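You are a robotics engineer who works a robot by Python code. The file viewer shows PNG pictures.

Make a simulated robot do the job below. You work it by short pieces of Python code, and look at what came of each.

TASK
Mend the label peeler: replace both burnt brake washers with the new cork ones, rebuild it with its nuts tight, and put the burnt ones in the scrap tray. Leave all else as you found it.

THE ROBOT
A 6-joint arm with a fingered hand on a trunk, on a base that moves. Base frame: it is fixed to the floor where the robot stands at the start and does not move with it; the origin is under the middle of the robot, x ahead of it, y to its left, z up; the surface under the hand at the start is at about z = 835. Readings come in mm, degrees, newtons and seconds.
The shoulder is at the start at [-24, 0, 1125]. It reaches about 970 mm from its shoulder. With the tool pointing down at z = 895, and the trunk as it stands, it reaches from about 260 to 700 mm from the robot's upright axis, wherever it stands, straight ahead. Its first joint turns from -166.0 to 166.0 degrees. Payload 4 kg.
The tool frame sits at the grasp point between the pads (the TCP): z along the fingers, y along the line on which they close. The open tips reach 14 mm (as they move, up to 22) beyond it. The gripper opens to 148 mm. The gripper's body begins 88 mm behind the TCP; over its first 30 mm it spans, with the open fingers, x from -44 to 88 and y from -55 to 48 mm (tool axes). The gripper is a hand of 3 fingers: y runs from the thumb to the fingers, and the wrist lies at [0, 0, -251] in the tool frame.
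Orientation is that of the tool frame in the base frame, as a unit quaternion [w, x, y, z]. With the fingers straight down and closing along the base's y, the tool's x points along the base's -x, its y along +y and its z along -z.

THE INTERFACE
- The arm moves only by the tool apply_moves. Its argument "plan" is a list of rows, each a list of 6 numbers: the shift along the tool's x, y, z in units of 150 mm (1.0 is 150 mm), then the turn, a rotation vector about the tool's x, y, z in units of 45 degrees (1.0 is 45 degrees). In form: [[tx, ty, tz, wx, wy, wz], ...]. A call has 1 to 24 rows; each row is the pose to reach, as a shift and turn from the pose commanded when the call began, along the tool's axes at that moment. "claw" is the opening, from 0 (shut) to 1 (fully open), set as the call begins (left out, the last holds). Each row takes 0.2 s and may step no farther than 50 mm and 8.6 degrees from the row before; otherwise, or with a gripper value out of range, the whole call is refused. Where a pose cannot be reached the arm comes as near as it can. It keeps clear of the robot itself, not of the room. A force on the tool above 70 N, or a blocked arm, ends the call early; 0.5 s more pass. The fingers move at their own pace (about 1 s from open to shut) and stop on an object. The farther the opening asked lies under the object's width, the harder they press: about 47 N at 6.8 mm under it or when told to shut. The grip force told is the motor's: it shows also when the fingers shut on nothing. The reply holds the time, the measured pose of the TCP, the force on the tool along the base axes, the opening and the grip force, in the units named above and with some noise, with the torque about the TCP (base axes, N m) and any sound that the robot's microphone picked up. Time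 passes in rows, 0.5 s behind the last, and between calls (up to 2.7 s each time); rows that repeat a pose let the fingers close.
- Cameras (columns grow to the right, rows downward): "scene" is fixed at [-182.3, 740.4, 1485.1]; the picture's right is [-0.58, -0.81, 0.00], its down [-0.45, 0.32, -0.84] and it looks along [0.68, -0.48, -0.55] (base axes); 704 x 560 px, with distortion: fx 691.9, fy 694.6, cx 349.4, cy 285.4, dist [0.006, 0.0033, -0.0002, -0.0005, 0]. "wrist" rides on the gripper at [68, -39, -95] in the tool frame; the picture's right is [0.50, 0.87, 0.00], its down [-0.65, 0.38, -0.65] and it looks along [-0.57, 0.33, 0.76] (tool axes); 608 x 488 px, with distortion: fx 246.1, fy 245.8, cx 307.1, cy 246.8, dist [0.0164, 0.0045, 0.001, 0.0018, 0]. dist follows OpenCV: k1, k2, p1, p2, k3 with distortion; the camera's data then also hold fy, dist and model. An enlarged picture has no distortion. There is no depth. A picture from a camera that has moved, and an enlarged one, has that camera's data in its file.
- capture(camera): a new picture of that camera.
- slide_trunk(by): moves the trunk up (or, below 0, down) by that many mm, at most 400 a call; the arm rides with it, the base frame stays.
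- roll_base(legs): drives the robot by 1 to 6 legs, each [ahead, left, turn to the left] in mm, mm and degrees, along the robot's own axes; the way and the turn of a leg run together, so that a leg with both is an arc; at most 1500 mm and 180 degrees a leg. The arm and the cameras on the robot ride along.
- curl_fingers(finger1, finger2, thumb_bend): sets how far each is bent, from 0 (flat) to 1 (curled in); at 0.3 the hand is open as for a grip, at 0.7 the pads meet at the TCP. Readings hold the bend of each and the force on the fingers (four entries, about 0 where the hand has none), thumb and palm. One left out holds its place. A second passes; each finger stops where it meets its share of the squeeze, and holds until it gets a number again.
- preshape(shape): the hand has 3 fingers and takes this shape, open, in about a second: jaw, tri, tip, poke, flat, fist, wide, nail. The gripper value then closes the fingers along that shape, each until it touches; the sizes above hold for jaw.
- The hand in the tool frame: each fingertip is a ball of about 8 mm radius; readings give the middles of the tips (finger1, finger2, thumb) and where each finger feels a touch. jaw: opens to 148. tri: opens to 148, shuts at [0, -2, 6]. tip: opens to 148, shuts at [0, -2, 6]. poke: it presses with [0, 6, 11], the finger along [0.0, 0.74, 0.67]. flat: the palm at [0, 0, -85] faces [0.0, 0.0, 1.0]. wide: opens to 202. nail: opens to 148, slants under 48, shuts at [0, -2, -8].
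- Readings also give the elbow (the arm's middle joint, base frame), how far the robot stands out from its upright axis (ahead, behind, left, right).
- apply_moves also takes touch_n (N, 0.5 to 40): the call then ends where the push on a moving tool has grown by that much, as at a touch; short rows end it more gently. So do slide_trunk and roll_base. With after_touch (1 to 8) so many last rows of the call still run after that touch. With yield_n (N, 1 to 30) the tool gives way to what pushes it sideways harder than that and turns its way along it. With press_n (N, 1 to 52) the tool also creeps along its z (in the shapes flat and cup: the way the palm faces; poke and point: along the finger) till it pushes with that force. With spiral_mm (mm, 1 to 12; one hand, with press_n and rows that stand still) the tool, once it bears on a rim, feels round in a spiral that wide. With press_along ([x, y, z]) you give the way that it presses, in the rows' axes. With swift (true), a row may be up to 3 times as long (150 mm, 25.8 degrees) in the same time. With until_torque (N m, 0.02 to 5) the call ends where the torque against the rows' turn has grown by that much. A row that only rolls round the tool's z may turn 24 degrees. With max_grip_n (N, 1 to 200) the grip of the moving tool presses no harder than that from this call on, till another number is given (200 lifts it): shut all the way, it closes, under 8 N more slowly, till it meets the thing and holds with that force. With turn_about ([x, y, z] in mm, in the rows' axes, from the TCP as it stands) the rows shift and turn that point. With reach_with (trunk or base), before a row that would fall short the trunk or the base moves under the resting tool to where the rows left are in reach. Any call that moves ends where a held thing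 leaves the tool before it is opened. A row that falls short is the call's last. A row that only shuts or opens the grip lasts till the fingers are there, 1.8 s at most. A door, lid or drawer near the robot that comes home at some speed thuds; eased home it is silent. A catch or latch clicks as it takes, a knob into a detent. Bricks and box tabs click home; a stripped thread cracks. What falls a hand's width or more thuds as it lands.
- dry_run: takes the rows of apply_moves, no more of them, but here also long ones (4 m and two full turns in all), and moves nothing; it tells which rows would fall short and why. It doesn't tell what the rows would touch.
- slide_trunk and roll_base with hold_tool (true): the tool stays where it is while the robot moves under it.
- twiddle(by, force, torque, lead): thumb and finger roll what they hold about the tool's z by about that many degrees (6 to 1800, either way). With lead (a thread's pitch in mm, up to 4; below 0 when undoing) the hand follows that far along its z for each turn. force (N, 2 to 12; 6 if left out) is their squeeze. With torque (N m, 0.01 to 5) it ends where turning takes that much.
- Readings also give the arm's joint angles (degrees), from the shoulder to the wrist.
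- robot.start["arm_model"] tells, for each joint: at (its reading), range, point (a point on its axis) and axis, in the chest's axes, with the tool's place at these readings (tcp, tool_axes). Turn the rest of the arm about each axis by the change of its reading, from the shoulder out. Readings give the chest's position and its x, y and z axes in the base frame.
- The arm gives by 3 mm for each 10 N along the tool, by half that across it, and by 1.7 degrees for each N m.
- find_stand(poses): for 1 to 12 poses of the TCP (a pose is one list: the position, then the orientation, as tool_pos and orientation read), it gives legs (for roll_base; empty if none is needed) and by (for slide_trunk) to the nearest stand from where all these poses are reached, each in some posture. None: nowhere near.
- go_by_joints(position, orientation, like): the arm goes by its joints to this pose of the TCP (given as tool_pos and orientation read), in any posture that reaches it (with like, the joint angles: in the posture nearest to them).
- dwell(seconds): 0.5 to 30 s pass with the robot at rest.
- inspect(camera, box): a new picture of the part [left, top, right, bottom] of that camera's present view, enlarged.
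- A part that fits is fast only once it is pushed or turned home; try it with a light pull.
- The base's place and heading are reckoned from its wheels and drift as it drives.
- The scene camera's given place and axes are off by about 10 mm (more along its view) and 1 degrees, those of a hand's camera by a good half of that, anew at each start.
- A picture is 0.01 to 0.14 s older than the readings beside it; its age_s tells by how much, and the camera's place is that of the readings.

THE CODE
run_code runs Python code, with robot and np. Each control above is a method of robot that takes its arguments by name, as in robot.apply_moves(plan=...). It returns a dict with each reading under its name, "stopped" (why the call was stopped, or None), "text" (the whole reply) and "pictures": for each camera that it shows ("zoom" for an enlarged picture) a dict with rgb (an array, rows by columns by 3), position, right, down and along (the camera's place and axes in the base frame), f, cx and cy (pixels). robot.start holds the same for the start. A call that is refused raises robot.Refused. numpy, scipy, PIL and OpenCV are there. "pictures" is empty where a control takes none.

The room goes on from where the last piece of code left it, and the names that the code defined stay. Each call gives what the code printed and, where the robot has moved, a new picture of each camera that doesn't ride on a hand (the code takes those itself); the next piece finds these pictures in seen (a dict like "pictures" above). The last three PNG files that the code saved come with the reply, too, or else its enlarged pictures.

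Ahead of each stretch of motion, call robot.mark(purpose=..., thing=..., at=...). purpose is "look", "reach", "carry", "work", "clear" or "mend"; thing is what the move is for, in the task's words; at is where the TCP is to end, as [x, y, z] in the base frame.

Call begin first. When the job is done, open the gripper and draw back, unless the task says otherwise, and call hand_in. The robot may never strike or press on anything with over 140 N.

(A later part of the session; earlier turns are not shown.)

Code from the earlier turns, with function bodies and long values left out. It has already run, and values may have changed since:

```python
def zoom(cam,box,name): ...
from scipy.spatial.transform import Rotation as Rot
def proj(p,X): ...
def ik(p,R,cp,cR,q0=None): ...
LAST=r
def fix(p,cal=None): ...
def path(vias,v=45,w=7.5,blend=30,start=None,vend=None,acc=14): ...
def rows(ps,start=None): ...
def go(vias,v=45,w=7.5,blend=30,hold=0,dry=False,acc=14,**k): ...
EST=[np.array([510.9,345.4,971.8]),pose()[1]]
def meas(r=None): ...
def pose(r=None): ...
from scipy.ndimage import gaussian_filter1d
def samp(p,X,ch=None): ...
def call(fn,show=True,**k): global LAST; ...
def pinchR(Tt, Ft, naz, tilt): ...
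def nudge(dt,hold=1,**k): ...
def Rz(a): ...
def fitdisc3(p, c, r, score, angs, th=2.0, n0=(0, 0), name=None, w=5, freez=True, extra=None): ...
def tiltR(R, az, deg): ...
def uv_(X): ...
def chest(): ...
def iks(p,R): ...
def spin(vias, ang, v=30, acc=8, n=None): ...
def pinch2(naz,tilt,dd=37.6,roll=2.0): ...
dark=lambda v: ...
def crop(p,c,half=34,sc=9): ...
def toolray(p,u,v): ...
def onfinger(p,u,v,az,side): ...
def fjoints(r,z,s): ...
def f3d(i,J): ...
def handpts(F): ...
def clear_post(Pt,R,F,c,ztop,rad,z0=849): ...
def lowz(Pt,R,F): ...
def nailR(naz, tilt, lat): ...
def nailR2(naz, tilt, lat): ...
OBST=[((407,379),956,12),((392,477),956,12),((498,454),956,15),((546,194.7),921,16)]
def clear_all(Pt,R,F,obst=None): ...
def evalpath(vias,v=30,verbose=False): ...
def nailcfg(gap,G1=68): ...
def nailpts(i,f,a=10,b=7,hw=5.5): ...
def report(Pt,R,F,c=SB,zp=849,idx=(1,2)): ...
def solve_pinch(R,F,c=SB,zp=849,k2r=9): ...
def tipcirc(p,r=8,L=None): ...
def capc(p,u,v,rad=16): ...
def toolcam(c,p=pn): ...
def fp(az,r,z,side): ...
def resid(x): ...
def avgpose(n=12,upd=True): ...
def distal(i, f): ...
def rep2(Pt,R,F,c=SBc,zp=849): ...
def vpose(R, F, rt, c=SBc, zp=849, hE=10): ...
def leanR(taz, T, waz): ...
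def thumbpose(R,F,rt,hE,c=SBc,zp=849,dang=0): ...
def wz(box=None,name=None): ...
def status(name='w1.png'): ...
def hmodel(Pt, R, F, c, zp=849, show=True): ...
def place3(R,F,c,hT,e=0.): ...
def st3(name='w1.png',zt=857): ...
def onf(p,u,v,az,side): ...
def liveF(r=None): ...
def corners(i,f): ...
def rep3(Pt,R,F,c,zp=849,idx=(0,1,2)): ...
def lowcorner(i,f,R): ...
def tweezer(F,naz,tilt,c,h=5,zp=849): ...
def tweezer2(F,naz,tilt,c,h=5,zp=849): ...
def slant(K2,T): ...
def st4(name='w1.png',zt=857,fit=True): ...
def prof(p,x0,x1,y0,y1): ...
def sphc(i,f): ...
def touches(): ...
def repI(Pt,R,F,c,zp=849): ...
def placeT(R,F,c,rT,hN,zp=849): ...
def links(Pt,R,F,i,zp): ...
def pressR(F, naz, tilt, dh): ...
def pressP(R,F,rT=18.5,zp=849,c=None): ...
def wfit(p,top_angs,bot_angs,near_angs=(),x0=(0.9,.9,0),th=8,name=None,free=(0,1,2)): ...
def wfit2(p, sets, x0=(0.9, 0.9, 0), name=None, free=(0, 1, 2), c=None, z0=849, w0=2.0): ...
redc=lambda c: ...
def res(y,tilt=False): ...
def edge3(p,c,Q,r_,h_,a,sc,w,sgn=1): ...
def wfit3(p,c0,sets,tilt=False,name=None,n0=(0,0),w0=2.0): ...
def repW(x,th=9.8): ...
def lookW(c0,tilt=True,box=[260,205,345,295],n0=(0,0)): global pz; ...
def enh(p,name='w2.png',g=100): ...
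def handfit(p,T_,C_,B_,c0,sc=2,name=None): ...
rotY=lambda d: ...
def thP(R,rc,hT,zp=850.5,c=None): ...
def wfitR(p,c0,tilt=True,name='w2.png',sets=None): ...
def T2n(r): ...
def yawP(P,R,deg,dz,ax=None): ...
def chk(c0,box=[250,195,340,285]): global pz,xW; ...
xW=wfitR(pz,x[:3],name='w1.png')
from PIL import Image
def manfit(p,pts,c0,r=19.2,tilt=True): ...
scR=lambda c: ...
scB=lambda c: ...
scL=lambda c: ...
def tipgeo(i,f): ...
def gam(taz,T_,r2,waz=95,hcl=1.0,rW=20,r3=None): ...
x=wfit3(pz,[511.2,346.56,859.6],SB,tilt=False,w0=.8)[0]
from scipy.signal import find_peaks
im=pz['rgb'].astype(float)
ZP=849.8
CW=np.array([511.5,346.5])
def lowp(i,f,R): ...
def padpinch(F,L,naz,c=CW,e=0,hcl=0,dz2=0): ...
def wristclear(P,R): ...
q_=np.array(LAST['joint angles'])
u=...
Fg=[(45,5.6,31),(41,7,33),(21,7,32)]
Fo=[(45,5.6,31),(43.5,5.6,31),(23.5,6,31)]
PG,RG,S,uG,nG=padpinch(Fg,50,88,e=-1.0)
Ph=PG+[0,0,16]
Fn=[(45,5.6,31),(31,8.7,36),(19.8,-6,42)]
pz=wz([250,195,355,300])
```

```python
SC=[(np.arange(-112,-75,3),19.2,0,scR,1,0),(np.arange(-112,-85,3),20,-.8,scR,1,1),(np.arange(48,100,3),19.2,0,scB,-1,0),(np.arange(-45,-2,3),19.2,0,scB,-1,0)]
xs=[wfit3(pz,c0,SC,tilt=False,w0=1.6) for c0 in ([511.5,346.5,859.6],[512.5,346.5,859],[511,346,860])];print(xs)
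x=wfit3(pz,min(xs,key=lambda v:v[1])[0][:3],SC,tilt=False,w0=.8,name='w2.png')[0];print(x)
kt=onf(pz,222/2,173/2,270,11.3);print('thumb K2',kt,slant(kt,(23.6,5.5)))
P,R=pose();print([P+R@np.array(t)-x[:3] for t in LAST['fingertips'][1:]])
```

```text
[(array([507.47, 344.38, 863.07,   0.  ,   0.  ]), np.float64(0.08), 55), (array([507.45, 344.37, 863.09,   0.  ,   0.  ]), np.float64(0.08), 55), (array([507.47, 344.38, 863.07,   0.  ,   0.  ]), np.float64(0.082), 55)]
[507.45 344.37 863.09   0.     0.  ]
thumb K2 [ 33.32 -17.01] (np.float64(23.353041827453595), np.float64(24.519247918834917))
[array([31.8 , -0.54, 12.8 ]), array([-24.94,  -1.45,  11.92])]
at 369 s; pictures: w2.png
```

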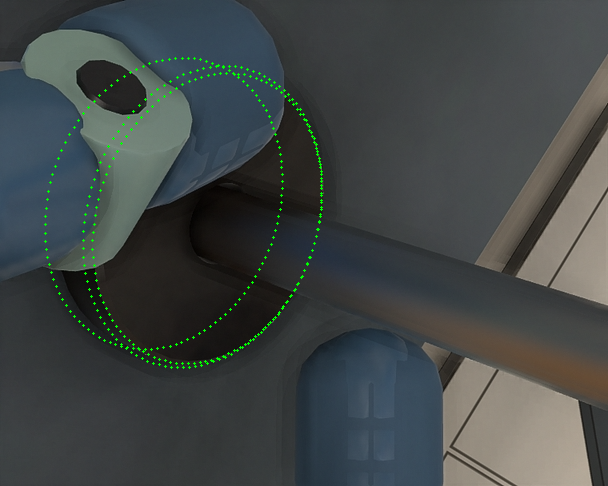

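```python
SC=[(np.arange(-112,-82,2),20,-.85,scR,1,0),(np.arange(-106,-96,2),20,-9,scB,-1,1),(np.arange(48,100,3),19.2,0,scB,-1,0),(np.arange(-45,-2,3),19.2,0,scB,-1,0)]
xs=[wfit3(pz,c0,SC,tilt=False,w0=1.0) for c0 in ([511.5,346.5,859.6],[512.5,346.5,859],[511,346,860])];print(xs)
x=wfit3(pz,min(xs,key=lambda v:v[1])[0][:3],SC,tilt=False,w0=.6,name='w2.png')[0];print(x)
P,R=pose();print([P+R@np.array(t)-x[:3] for t in LAST['fingertips'][1:]])
```

```text
[(array([510.94, 346.49, 859.66,   0.  ,   0.  ]), np.float64(0.023), 53), (array([510.94, 346.49, 859.66,   0.  ,   0.  ]), np.float64(0.02), 53), (array([510.94, 346.49, 859.67,   0.  ,   0.  ]), np.float64(0.023), 53)]
[510.93 346.49 859.67   0.     0.  ]
[array([28.32, -2.66, 16.22]), array([-28.42,  -3.57,  15.34])]
at 369 s; pictures: w2.png
```

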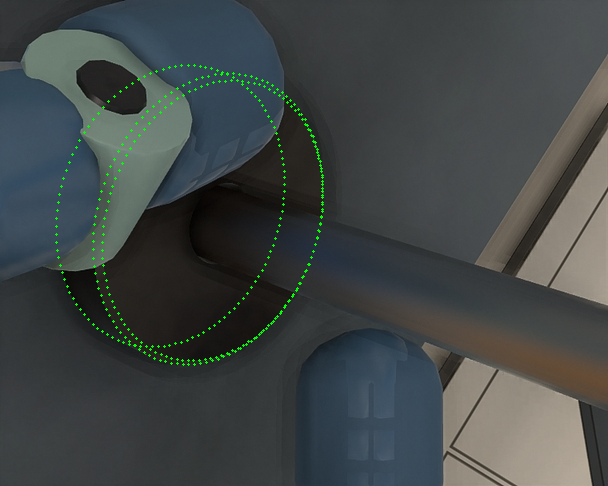

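```python
P,R=pose()
dz=[2,6,10,12.5,13.6]+list(13.6+.55*np.arange(1,12))
ps=[(P+[0,1.0*min(1,d/10),-d],R) for d in dz]
r=call('apply_moves',plan=rows(ps),touch_n=1.6)
touches()
pz=wz([250,195,355,300]);enh(pz,'w1.png')
x=wfit3(pz,[511,346.5,859.7],SC,tilt=False,w0=1.2,name='w2.png');print(x);x=x[0]
P,R=pose();print([P+R@np.array(t)-x[:3] for t in LAST['fingertips'][1:]])
```

```text
t 370.8 pos [502.  349.  876.6] az 26.6 z [  28.  764. -644.] F [0.5, -0.5, 2.8] T [0.0, 0.08, 0.0] gap 45.4 grip 1.0 stop stopped in row 7: the force on the tool changed by as much as was asked; the commanded pos
   tips [[39.4, 22.1, 5.6], [-37.0, 21.1, 5.6], [0.0, -23.9, 6.3]] bend [0.5, 0.51, 0.62] ff [0.1, 0.1, 0.0, 0.0, 2.9, 0.0] q [19.6, 46.5, 0.0, 95.9, 62.4, 62.2, -96.5]
   >> touch: [-, -, [-5.7, -25.4, 16.0]]
   est [502.  349.  876.6] innov None
  touch 2 from tip (world) [  2.69   3.9  -10.32] at [486.3  348.42 850.39]
  tips (world) [array([541.82, 342.44, 861.87]), array([483.61, 344.52, 860.71])]
(array([512.23, 346.24, 859.28,   0.  ,   0.  ]), np.float64(0.043), 53)
[array([29.59, -3.81,  2.59]), array([-28.62,  -1.72,   1.43])]
at 371 s; pictures: scene, w1.png, w2.png
```

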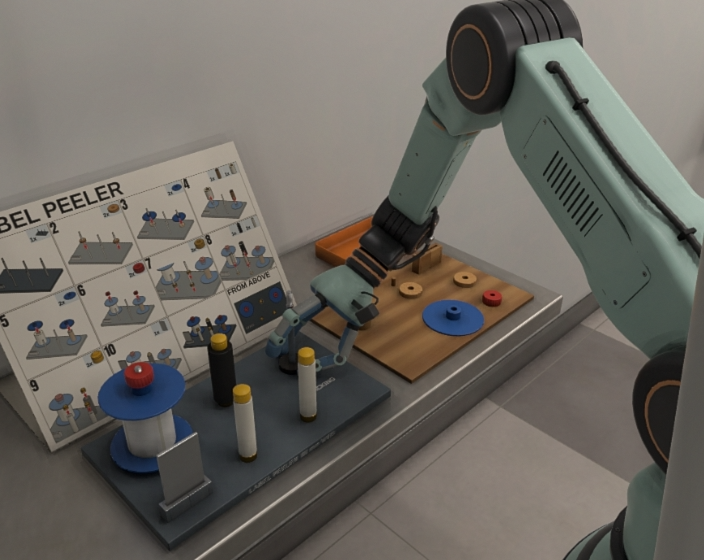

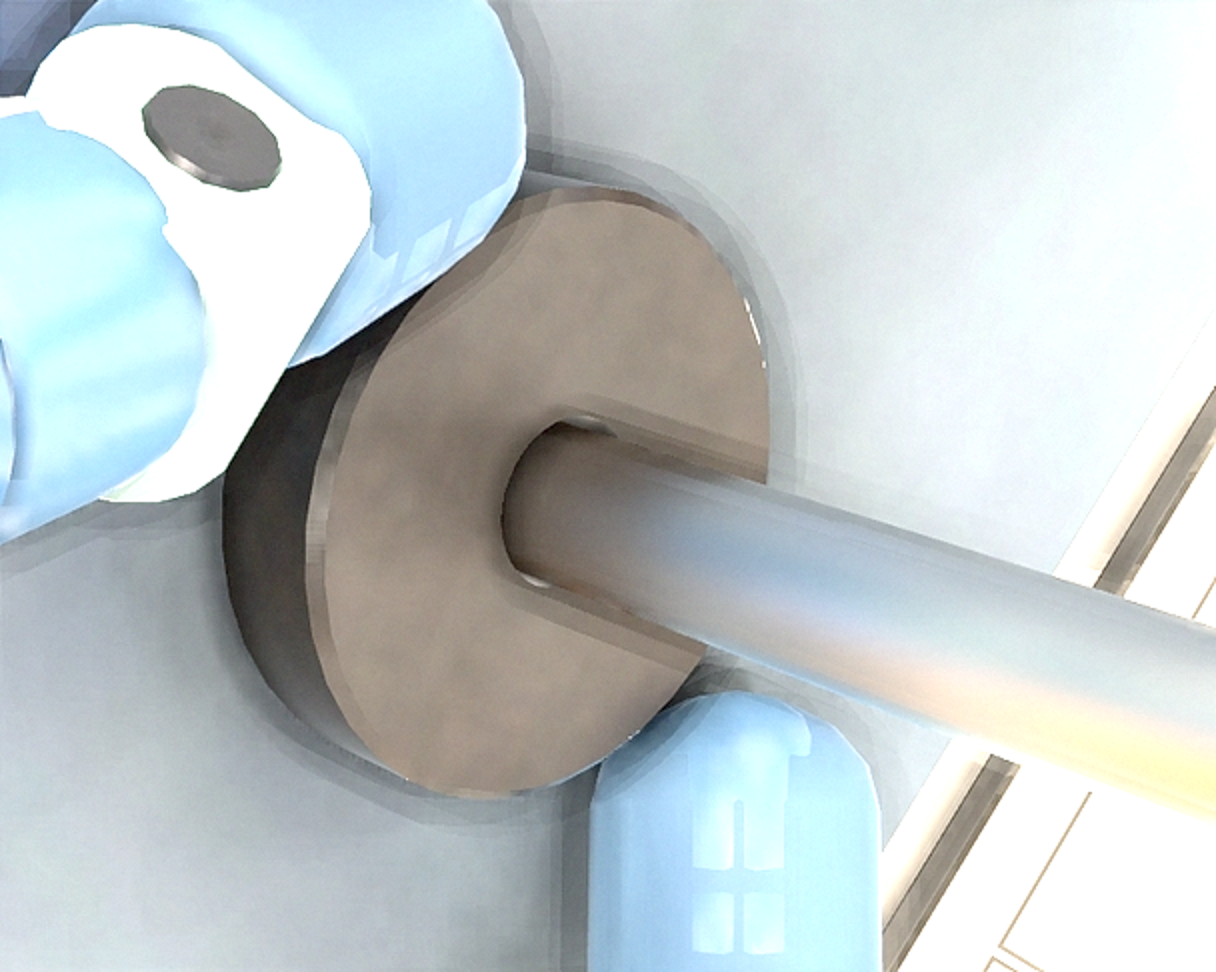

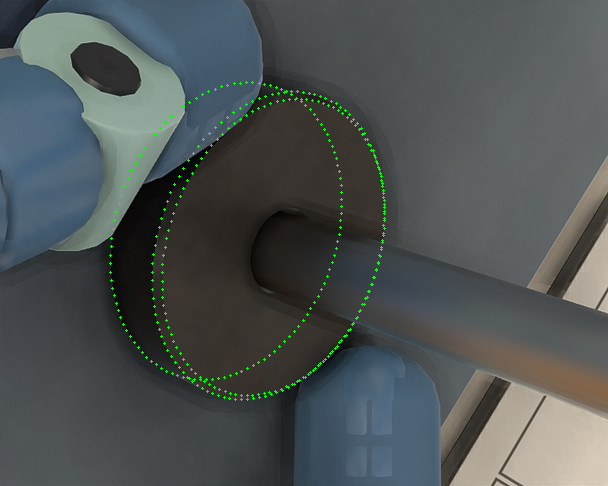

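```python
P,R=pose()
X=P+R@np.array([-5.7,-25.4,16.0])
Q=Rot.from_rotvec(nG*np.radians(1.6)).as_matrix()
Pn=X+Q@(P-X)+[0,.4,-.3];Rn=Q@R
print(Pn-P,(Pn+Rn@T2n(42.6))-(P+R@T2n(42.6)))
r=call('apply_moves',plan=rows([((P+Pn)/2,Rot.from_rotvec(nG*np.radians(.8)).as_matrix()@R),(Pn,Rn),(Pn,Rn)]))
touches()
PCMD=(Pn.copy(),Rn.copy())
```

```text
[ 0.73  0.37 -0.75] [ 0.3   0.39 -1.86]
t 371.9 pos [501.9 350.  875.2] az 25.9 z [  14.  770. -638.] F [0.7, 0.8, 1.2] T [0.04, -0.05, -0.01] gap 44.0 grip 0.8 stop 
   tips [[39.4, 22.1, 5.6], [-36.3, 21.3, 6.1], [-0.5, -21.9, 6.9]] bend [0.5, 0.52, 0.63] ff [0.1, 1.0, 0.0, 0.0, 0.1, 0.0] q [19.5, 47.2, 0.0, 94.7, 61.6, 63.2, -94.5]
   >> touch: [-, [-38.6, 17.0, 15.2], -]
   est [502.4  349.62 875.59] innov [-0.83  0.63 -0.65]
  touch 1 from tip (world) [-1.87  4.14 -9.27] at [539.68 348.08 850.75]
  tips (world) [array([541.56, 343.94, 860.01]), array([485.49, 346.21, 860.42])]
at 372 s; pictures: scene
```

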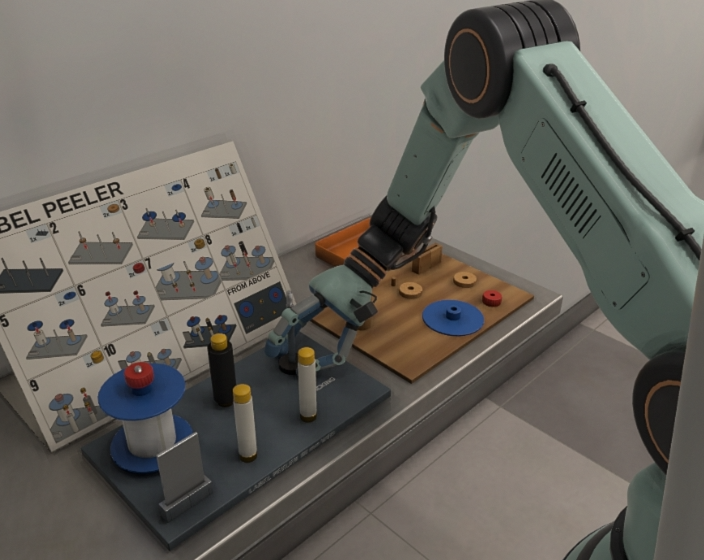

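```python
r=call('curl_fingers',finger2=0.562,thumb_bend=0.655)
touches()
pz=wz([250,195,355,300]);enh(pz,'w1.png')
x=wfit3(pz,[512,346.5,859.5],SC,tilt=False,w0=1.2,name='w2.png');print(x);x=x[0]
P,R=pose();print([P+R@np.array(t)-x[:3] for t in LAST['fingertips'][1:]])
```

```text
t 372.8 pos [502.  350.2 875. ] az 25.9 z [  14.  770. -638.] F [-0.7, -0.9, 1.0] T [-0.01, 0.03, -0.03] gap 40.7 grip 0.0 stop 
   tips [[39.4, 22.1, 5.6], [-31.9, 18.6, 7.2], [0.0, -17.9, 6.1]] bend [0.5, 0.53, 0.65] ff [0.1, 0.0, 0.0, 0.1, 0.0, 0.0] q [19.5, 47.3, 0.0, 94.6, 61.6, 63.2, -94.5]
   >> mean force: [-0.41, -0.65, 0.97]
   est [502.24 349.85 875.35] innov [-0.4   0.58 -0.59]
  tips (world) [array([536.6 , 346.24, 860.46]), array([488.19, 347.65, 862.89])]
(array([512.71, 345.43, 859.11,   0.  ,   0.  ]), np.float64(0.024), 53)
[array([23.89,  0.81,  1.35]), array([-24.52,   2.22,   3.78])]
at 373 s; pictures: scene, w1.png, w2.png
```

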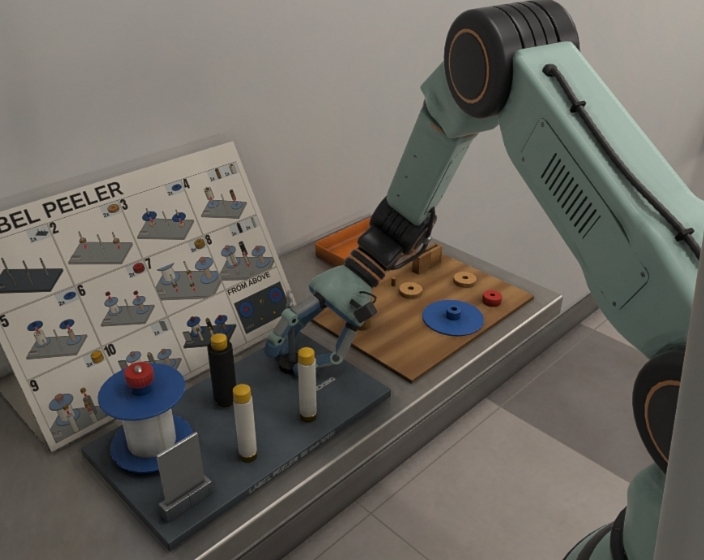

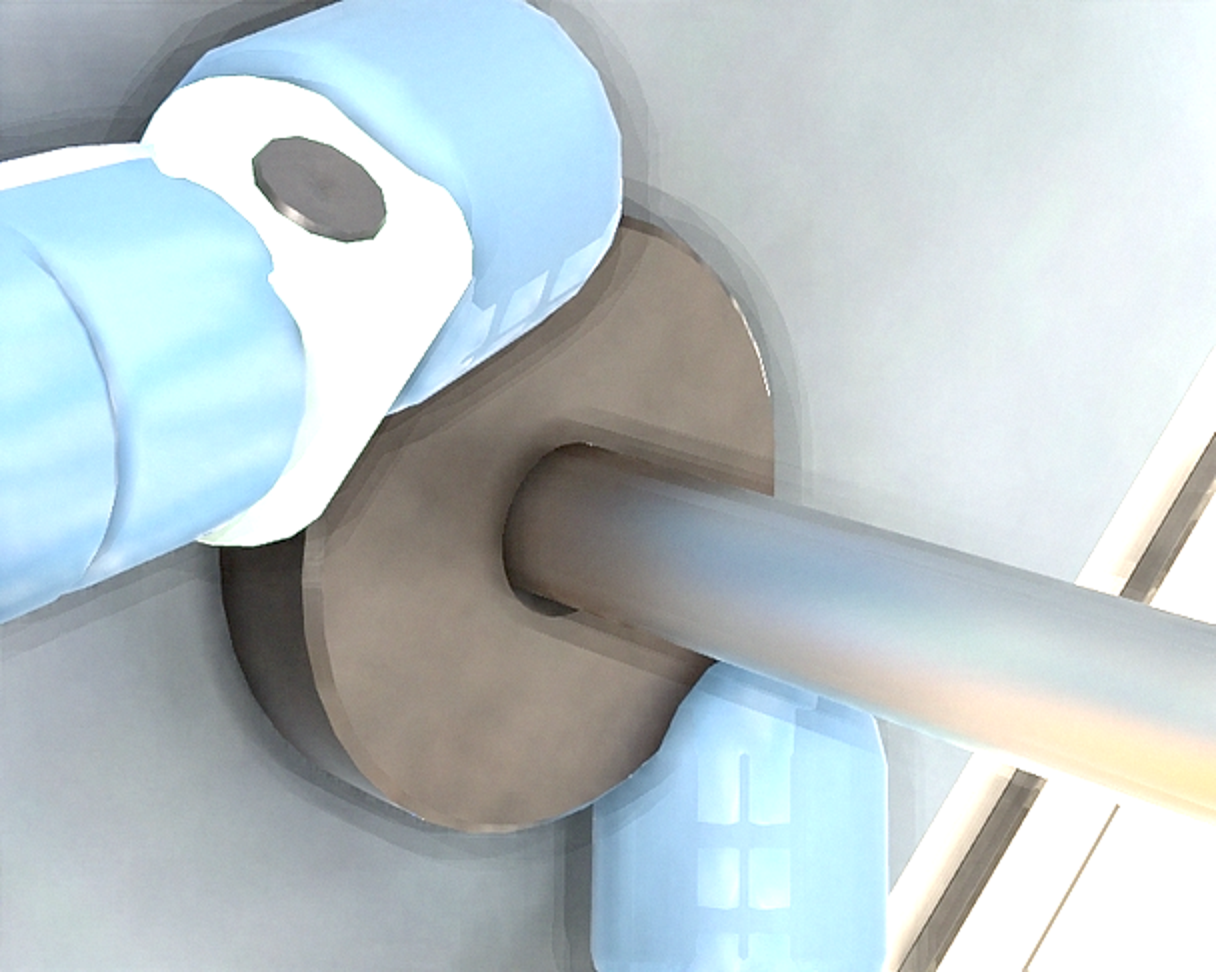

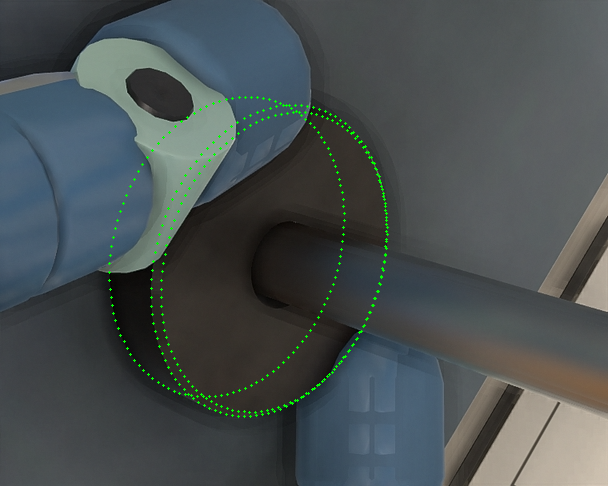

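```python
r=call('dwell',seconds=.5)
touches()
pz=wz([250,195,355,300]);enh(pz,'w1.png')
x=wfit3(pz,[512,346,859.5],SC,tilt=False,w0=1.2);print(x);x=x[0]
P,R=pose();print([P+R@np.array(t)-x[:3] for t in LAST['fingertips'][1:]])
u=np.ravel(proj(fix(seen['scene']),np.array([511,346,860])));s1=zoom('scene',[int(u[0]-55),int(u[1]-50),int(u[0]+62),int(u[1]+43)],'s1.png')
```

```text
t 373.3 pos [502.1 350.3 874.9] az 25.9 z [  14.  770. -638.] F [-0.6, -0.8, -0.6] T [0.0, 0.02, 0.05] gap 40.1 grip 0.1 stop 
   tips [[39.4, 22.1, 5.6], [-32.8, 17.6, 6.9], [0.5, -17.2, 6.0]] bend [0.5, 0.54, 0.65] ff [0.0, 0.1, 0.0, 0.0, 0.0, 0.1] q [19.5, 47.3, 0.0, 94.6, 61.6, 63.2, -94.5]
   >> mean force: [-0.21, 0.1, 0.37]
   est [502.18 350.03 875.17] innov [-0.14  0.45 -0.45]
  tips (world) [array([536.31, 345.36, 859.47]), array([488.39, 348.29, 863.39])]
(array([511.81, 345.74, 859.02,   0.  ,   0.  ]), np.float64(0.038), 53)
[array([24.5 , -0.39,  0.45]), array([-23.42,   2.55,   4.37])]
at 373 s; pictures: scene, w1.png, s1.png
```

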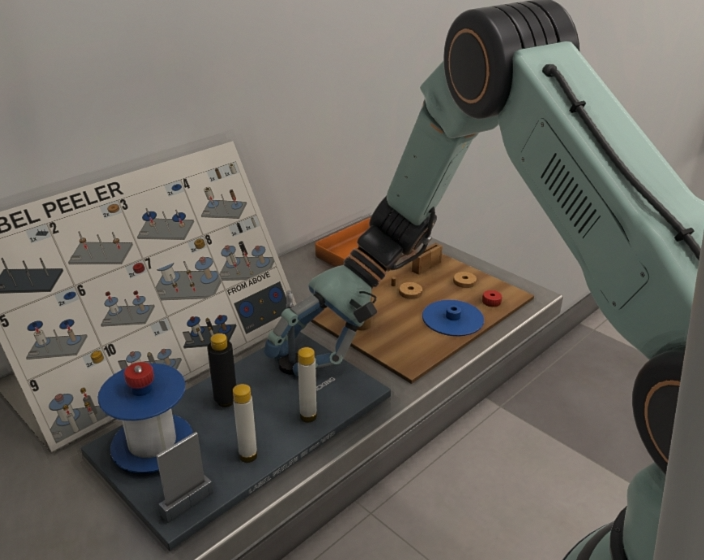

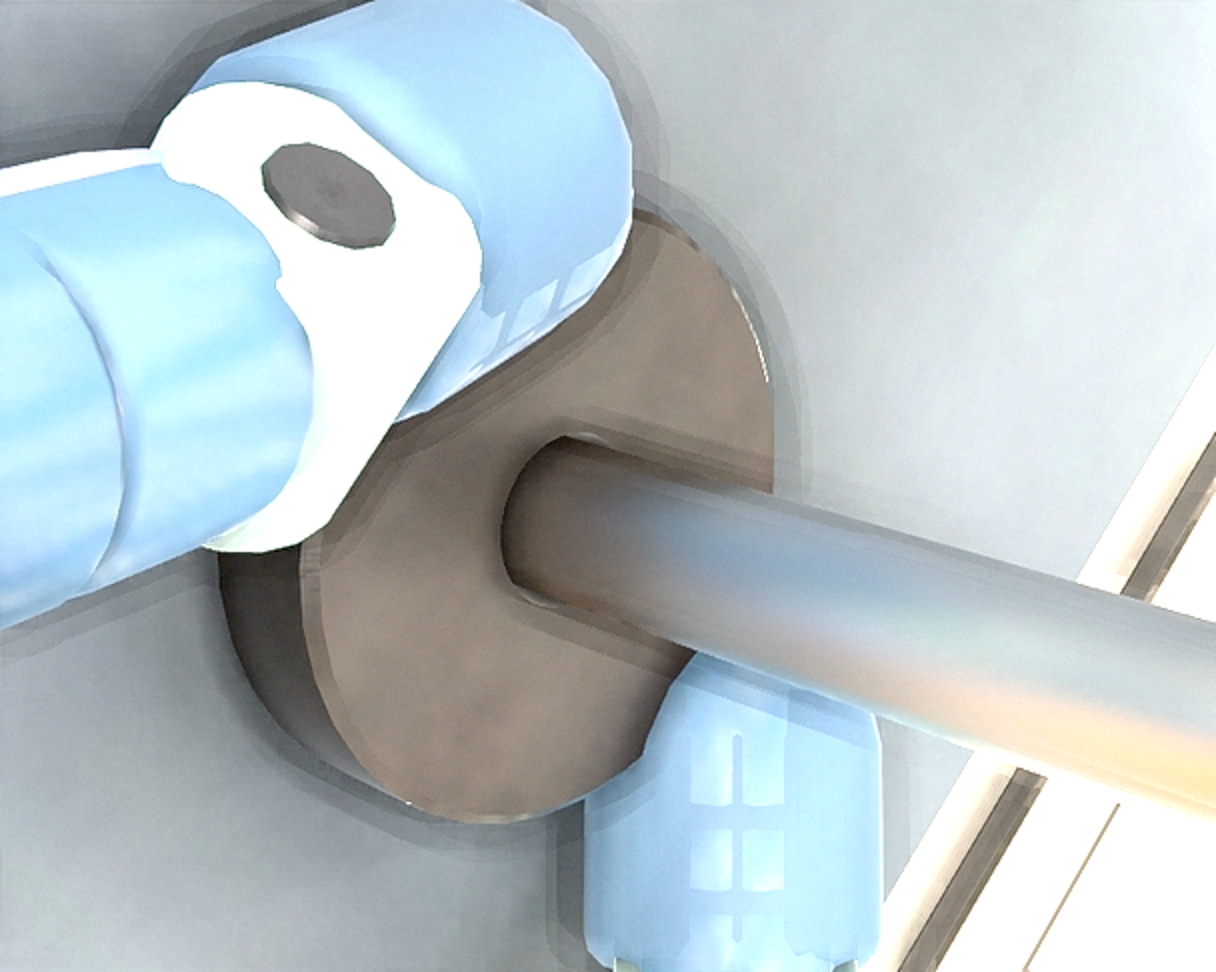

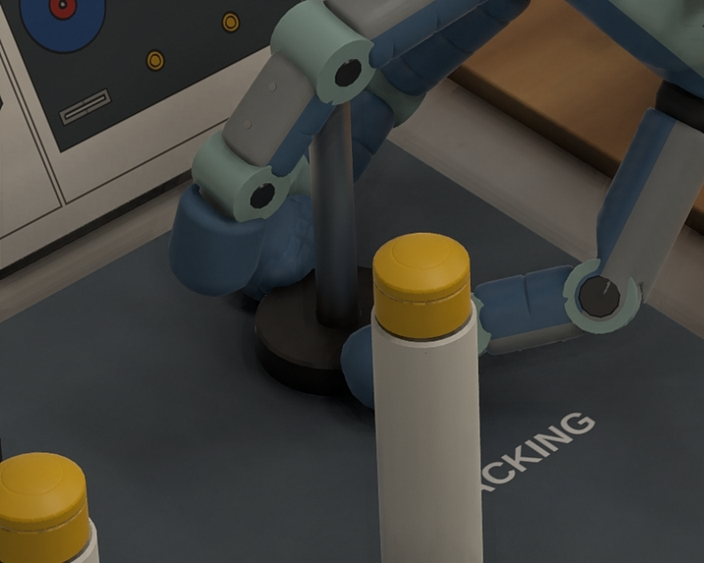

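```python
P,R=pose()
X=P+R@np.array([-34.8,13.5,16.2])
Q=Rot.from_rotvec(-nG*np.radians(3.6)).as_matrix()
Pn=X+Q@(P-X)+[.6,-1.2,-.7];Rn=Q@R
print(Pn-P,(Pn+Rn@[0,-17.3,6])-(P+R@[0,-17.3,6]))
Rm_=Rot.from_rotvec(-nG*np.radians(1.8)).as_matrix()@R
r=call('apply_moves',plan=rows([((P+Pn)/2+[0,0,.3],Rm_),(Pn+[0,0,.4],Rn),(Pn,Rn),(Pn,Rn),(Pn,Rn)]))
touches()
def look(box=[250,195,355,300],c0=[512,346,859.5],tilt=False):
    global pz,xW
    pz=wz(box);enh(pz,'w1.png');x=wfit3(pz,c0,SC,tilt=tilt,w0=1.2,name='w2.png');print(x);xW=x[0]
    P,R=pose();print('tips-washer',[P+R@np.array(t)-xW[:3] for t in LAST['fingertips'][1:]])
look()
```

```text
[-0.89 -1.15 -2.77] [-0.11 -1.18 -3.6 ]
t 374.7 pos [499.8 349.3 873.2] az 27.0 z [  51.  766. -641.] F [-1.6, -1.3, 4.3] T [-0.01, 0.03, -0.01] gap 40.6 grip 1.1 stop 
   tips [[39.4, 22.1, 5.6], [-33.1, 20.1, 7.3], [0.5, -17.2, 6.0]] bend [0.5, 0.53, 0.65] ff [0.0, 0.1, 0.1, 0.0, 2.8, 0.0] q [19.8, 46.5, 0.0, 97.0, 64.1, 61.3, -99.9]
   >> mean force: [-1.69, -0.21, 3.76]
   >> touch: [-, -, [-5.3, -18.4, 15.0]]
   est [501.29 348.89 872.4 ] innov [-1.49  0.41  0.8 ]
  touch 2 from tip (world) [ 3.35  3.48 -9.63] at [491.61 350.6  850.15]
  tips (world) [array([538.45, 345.29, 859.77]), array([488.26, 347.12, 859.78])]
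(array([512.99, 346.61, 857.6 ,   0.  ,   0.  ]), np.float64(0.023), 53)
tips-washer [array([25.45, -1.32,  2.18]), array([-24.73,   0.51,   2.19])]
at 375 s; pictures: scene, w1.png, w2.png
```

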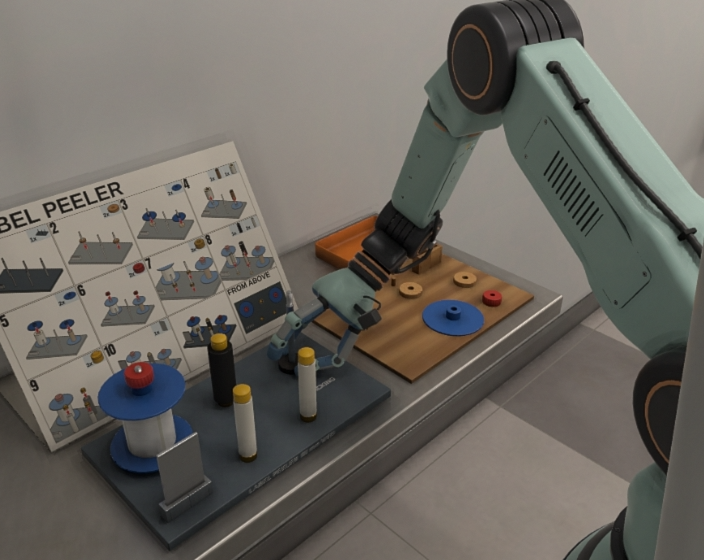

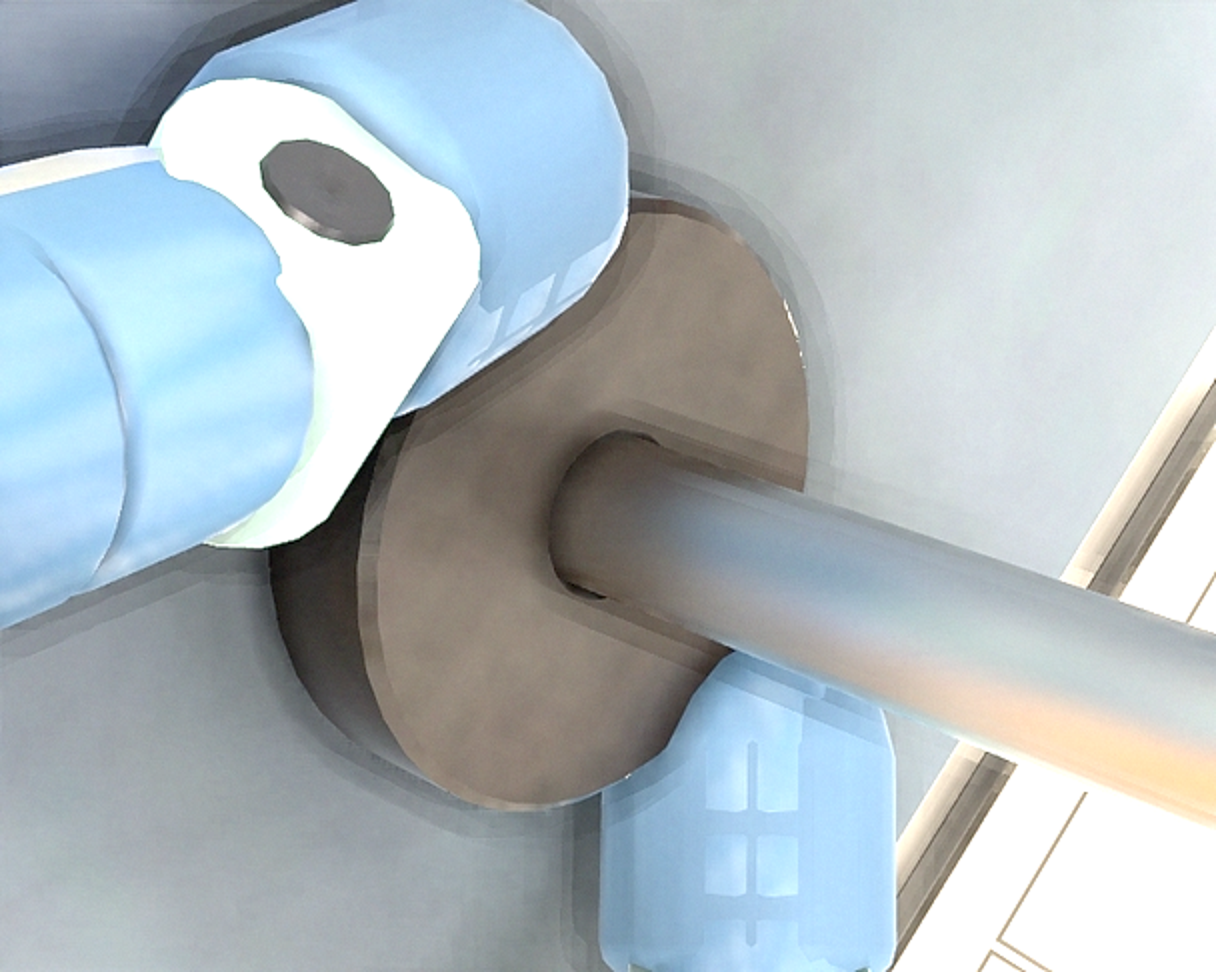

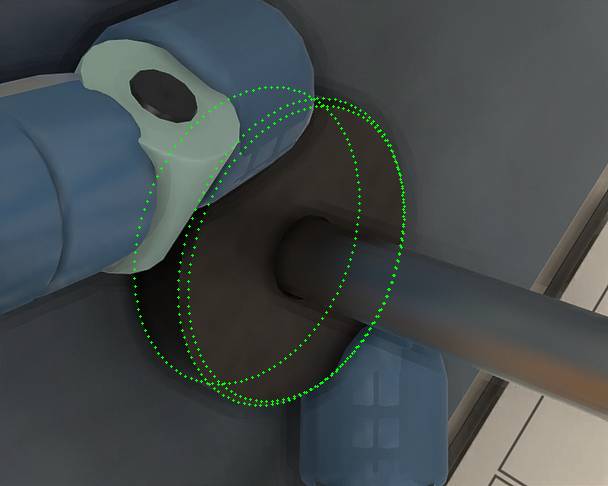

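```python
P,R=pose()
X=P+R@np.array([-5.3,-18.4,15.0])
Q=Rot.from_rotvec(nG*np.radians(1.3)).as_matrix()
Pn=X+Q@(P-X)+[-.3,-.3,.7];Rn=Q@R
r=call('apply_moves',plan=rows([(Pn,Rn),(Pn,Rn)]))
PCMD=(Pn.copy(),Rn.copy())
r=call('curl_fingers',finger2=0.587)
EST[0],EST[1]=PCMD[0].copy(),PCMD[1].copy()
touches();look()
```

```text
t 375.7 pos [500.2 349.3 873.2] az 27.0 z [  36.  763. -645.] F [-0.1, -1.6, 3.7] T [0.02, -0.04, 0.04] gap 41.3 grip 1.1 stop 
   tips [[39.4, 22.1, 5.6], [-32.1, 19.9, 7.6], [-0.1, -18.2, 6.2]] bend [0.5, 0.54, 0.64] ff [0.1, 1.0, 0.1, 0.1, 0.7, 0.1] q [19.6, 46.7, 0.0, 96.2, 62.9, 61.7, -97.8]
   >> touch: [-, [-35.2, 16.1, 16.8], [-4.6, -19.5, 14.4]]
   est [501.49 348.57 872.87] innov [-1.29  0.73  0.33]
t 377.0 pos [499.8 348.4 872.9] az 27.0 z [  34.  764. -645.] F [0.8, 0.2, 1.8] T [0.01, -0.08, 0.01] gap 39.3 grip 0.8 stop 
   tips [[39.4, 22.1, 5.6], [-28.3, 17.8, 6.7], [0.6, -16.0, 4.9]] bend [0.5, 0.56, 0.65] ff [0.0, 1.9, 0.0, 0.0, 0.6, 0.1] q [19.6, 46.8, 0.0, 96.1, 62.9, 61.7, -97.7]
   >> mean force: [0.26, -0.42, 2.68]
   >> touch: [-, [-26.8, 13.6, 6.7], [-2.7, -14.5, 7.7]]
   est [501.49 348.57 872.87] innov [-1.69 -0.17  0.03]
  touch 1 from tip (world) [-4.19 -0.85 -1.28] at [529.31 345.25 860.1 ]
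  touch 2 from tip (world) [ 3.37  1.04 -2.92] at [492.36 347.52 859.  ]
  tips (world) [array([533.5 , 346.1 , 861.38]), array([488.99, 346.48, 861.93])]
(array([511.24, 345.81, 859.93,   0.  ,   0.  ]), np.float64(0.188), 53)
tips-washer [array([22.26,  0.29,  1.45]), array([-22.24,   0.67,   2.  ])]
at 377 s; pictures: scene, w1.png, w2.png
```

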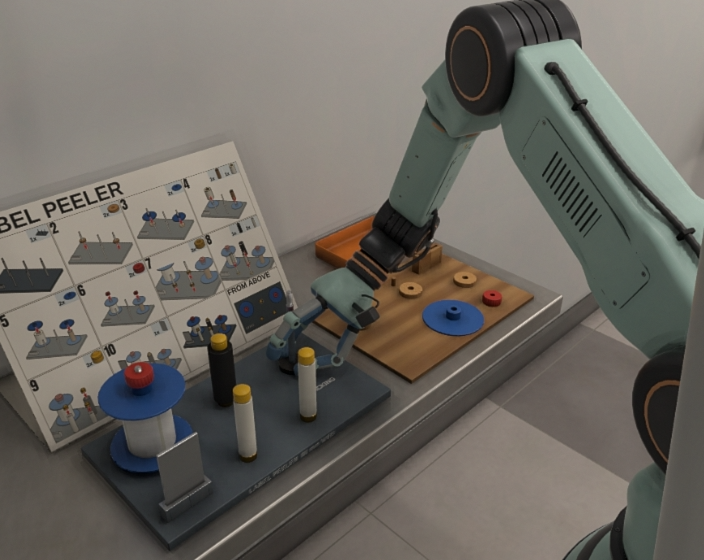

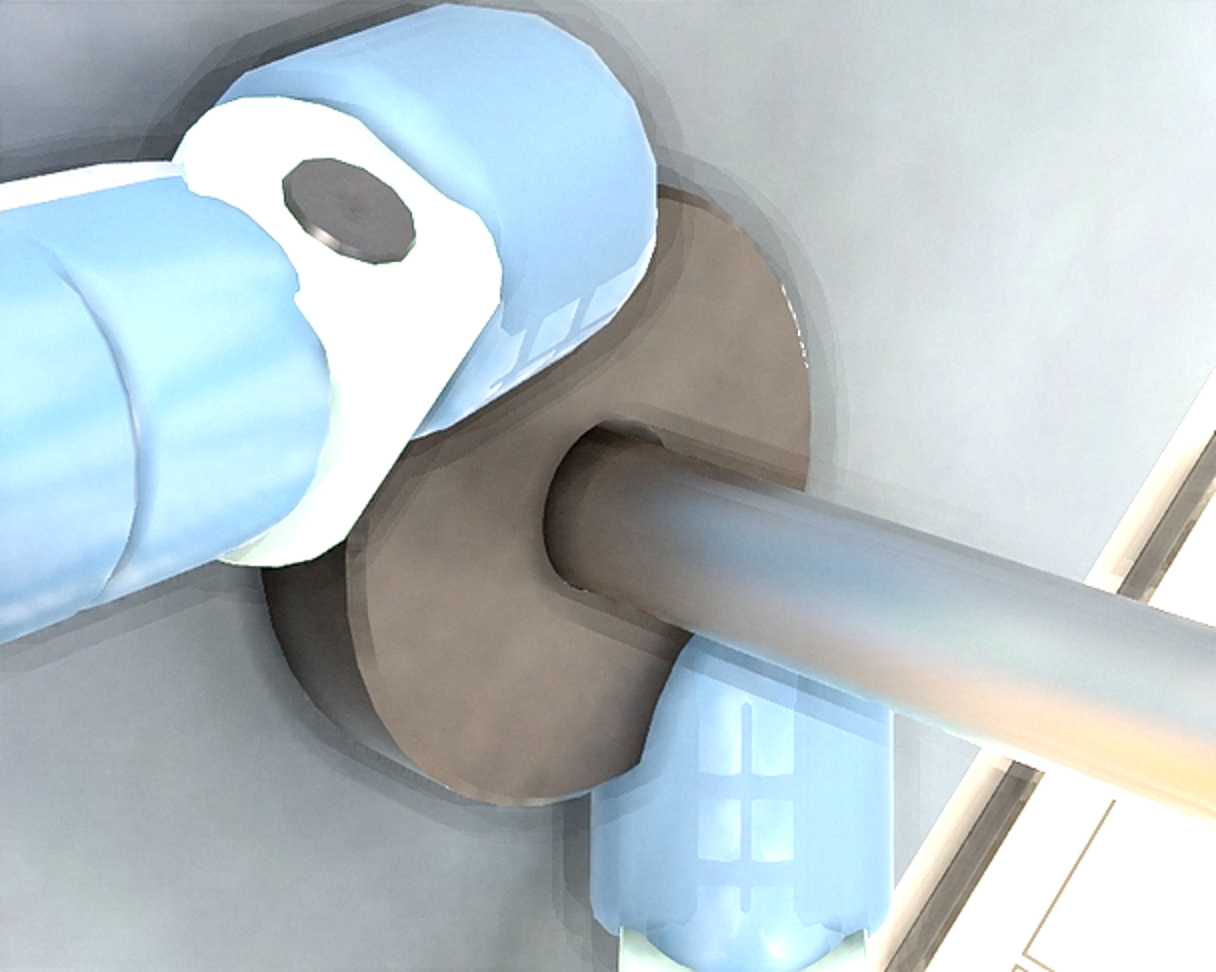

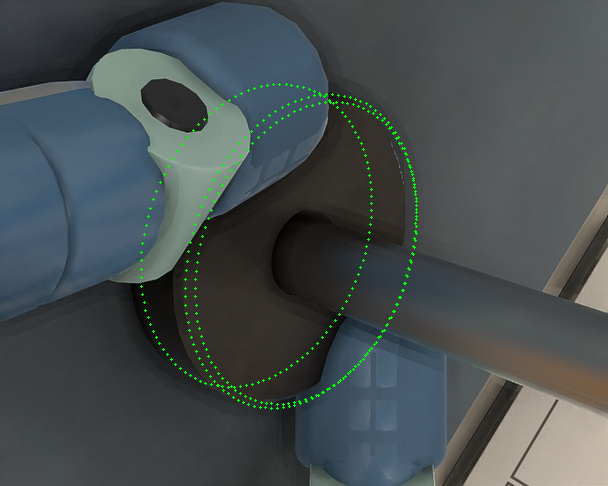

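```python
P,R=pose()
Pn=P+[.3,-3.8,4.5]
us=[.12,.35,.6,.82,1,1,1,1]
robot.mark(purpose='work',thing='burnt washer',at=[float(v) for v in Pn])
r=call('apply_moves',plan=rows([(P+(Pn-P)*u_,R) for u_ in us]))
PCMD=(Pn.copy(),R.copy());EST[0],EST[1]=PCMD[0].copy(),PCMD[1].copy()
def look(box=[250,195,355,300],c0=[512.5,346,858.8],tilt=False):
    global pz,xW
    pz=wz(box);enh(pz,'w1.png');o=[]
    for d in [(0,0,0),(1.5,0,0),(-1.5,0,0),(0,1.5,0),(0,-1.5,0),(0,0,1.5),(0,0,-1.5),(0,0,3),(0,0,4.5)]:
        try: o.append(wfit3(pz,np.array(c0)+d,SC,tilt=False,w0=1.2))
        except Exception as e: pass
    x=min(o,key=lambda v:v[1]);x=wfit3(pz,x[0][:3],SC,tilt=tilt,w0=.6,name='w2.png');print(x);xW=x[0]
    P,R=pose();print('tips-washer',[P+R@np.array(t)-xW[:3] for t in LAST['fingertips'][1:]])
touches();look()
```

```text
t 377.8 pos [502.1 348.1 875.2] az 26.9 z [  35.  765. -643.] F [0.0, 0.8, 3.0] T [0.01, -0.01, 0.02] gap 39.5 grip 2.8 stop stopped in row 2: the held thing left the tool; the commanded pose is now the measured one
   tips [[39.4, 22.1, 5.6], [-27.8, 18.0, 6.0], [0.6, -16.0, 4.9]] bend [0.5, 0.56, 0.65] ff [0.0, 2.7, 0.0, 0.0, 2.2, 0.1] q [19.7, 46.5, 0.0, 96.2, 62.7, 61.9, -97.5]
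   >> touch: [-, [-27.7, 13.4, 9.1], [-5.6, -13.5, 7.8]]
   est [502.1 348.1 875.2] innov None
  touch 1 from tip (world) [-3.48  0.66 -4.27] at [530.12 342.75 862.45]
  touch 2 from tip (world) [ 5.99  0.02 -4.15] at [495.29 342.7  862.28]
  tips (world) [array([533.6 , 342.09, 866.72]), array([489.29, 342.68, 866.43])]
(array([511.38, 342.65, 860.82,   0.  ,   0.  ]), np.float64(0.041), 53)
tips-washer [array([22.22, -0.56,  5.89]), array([-22.09,   0.03,   5.6 ])]
at 378 s; pictures: scene, w1.png, w2.png
```

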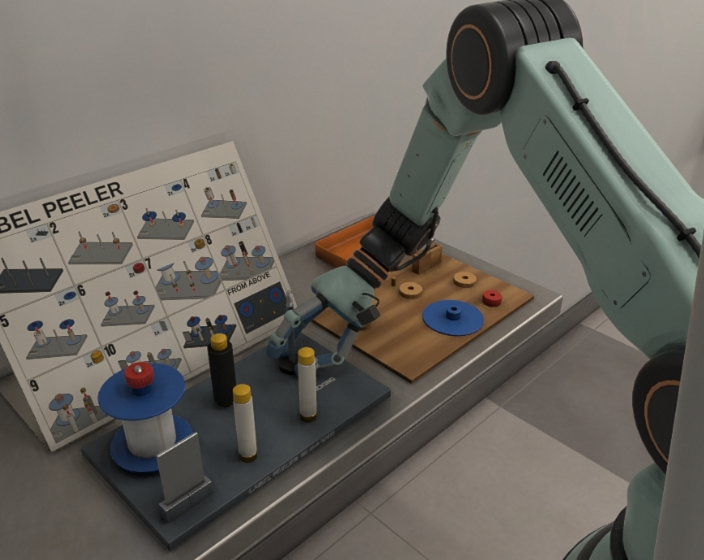

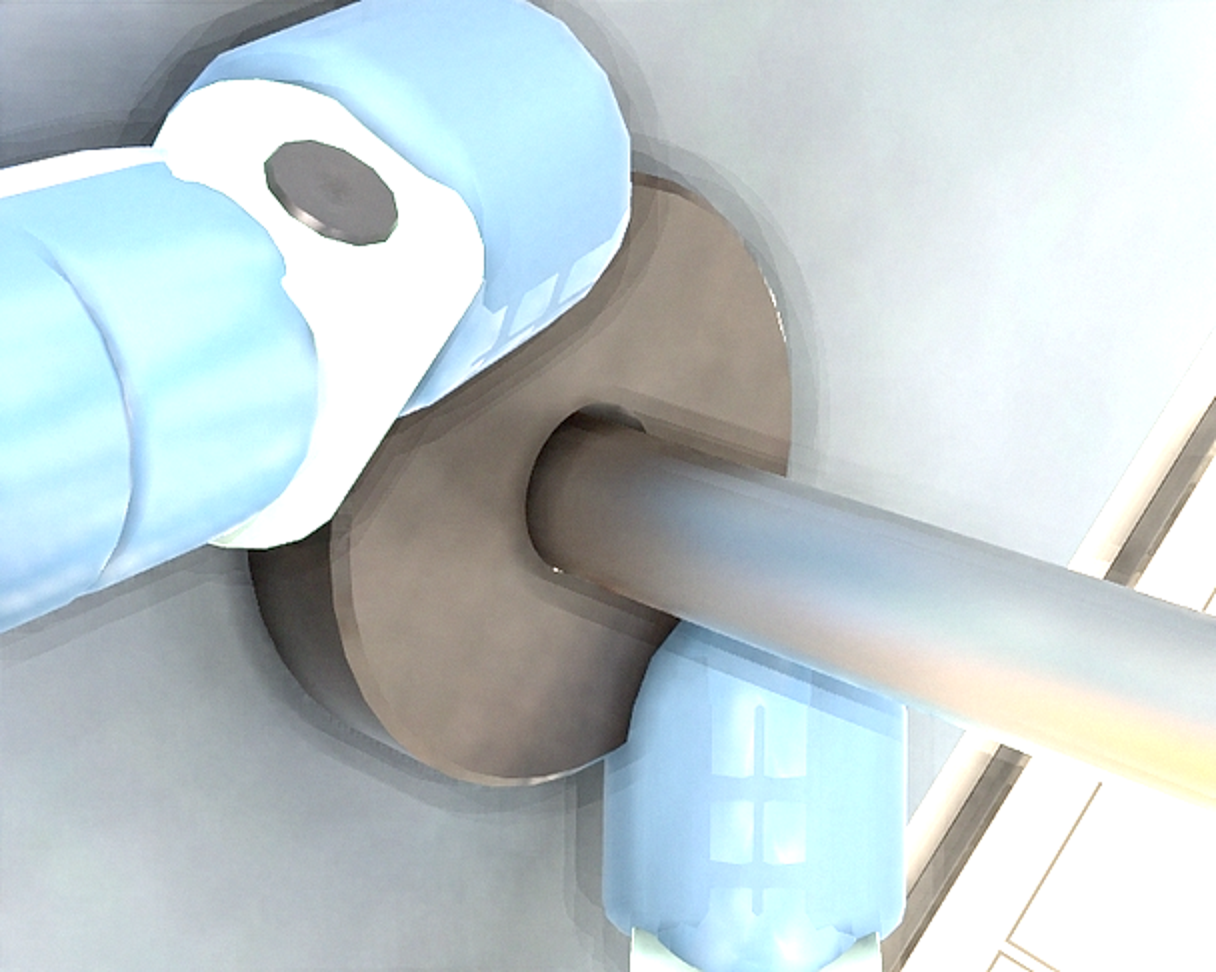

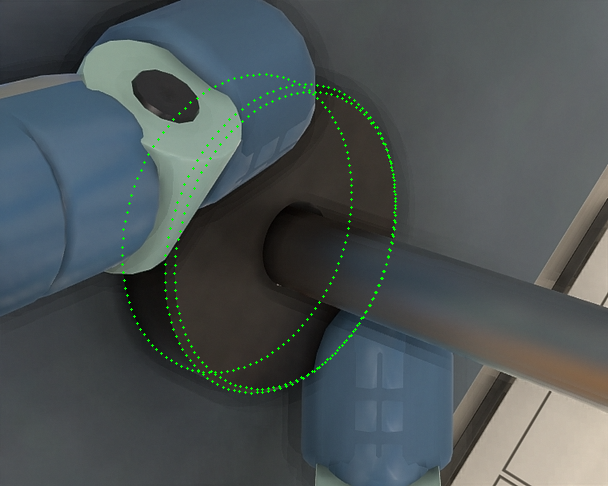

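```python
EST[0],EST[1]=meas()[0].copy(),PCMD[1].copy()
P,R=pose()
Pn=P+[0,-3.0,1.6]
us=[.25,.55,.85,1,1,1,1]
r=call('apply_moves',plan=rows([(P+(Pn-P)*u_,R) for u_ in us]))
touches();look()
```

```text
t 379.3 pos [501.  346.9 875.9] az 26.8 z [  35.  764. -644.] F [-1.2, 1.5, 3.5] T [0.02, -0.02, 0.01] gap 40.3 grip 2.9 stop 
   tips [[39.4, 22.1, 5.6], [-27.3, 15.9, 5.7], [0.2, -16.9, 5.9]] bend [0.5, 0.57, 0.66] ff [0.1, 2.1, 0.0, 0.1, 3.5, 0.1] q [19.9, 46.5, 0.0, 95.9, 62.4, 62.2, -97.3]
   >> mean force: [-0.12, 1.6, 4.08]
   >> touch: [-, [-29.1, 12.0, 11.9], [-4.9, -14.9, 9.1]]
   est [502.1 345.1 876.8] innov [-1.1  1.8 -0.9]
  touch 1 from tip (world) [-1.61  2.34 -6.99] at [530.36 343.98 858.56]
  touch 2 from tip (world) [ 4.92  0.62 -3.96] at [494.12 343.85 860.56]
  tips (world) [array([531.97, 341.64, 865.55]), array([489.21, 343.23, 864.52])]
(array([511.3 , 344.41, 858.58,   0.  ,   0.  ]), np.float64(0.039), 53)
tips-washer [array([20.67, -2.77,  6.97]), array([-22.09,  -1.18,   5.94])]
at 379 s; pictures: scene, w1.png, w2.png
```

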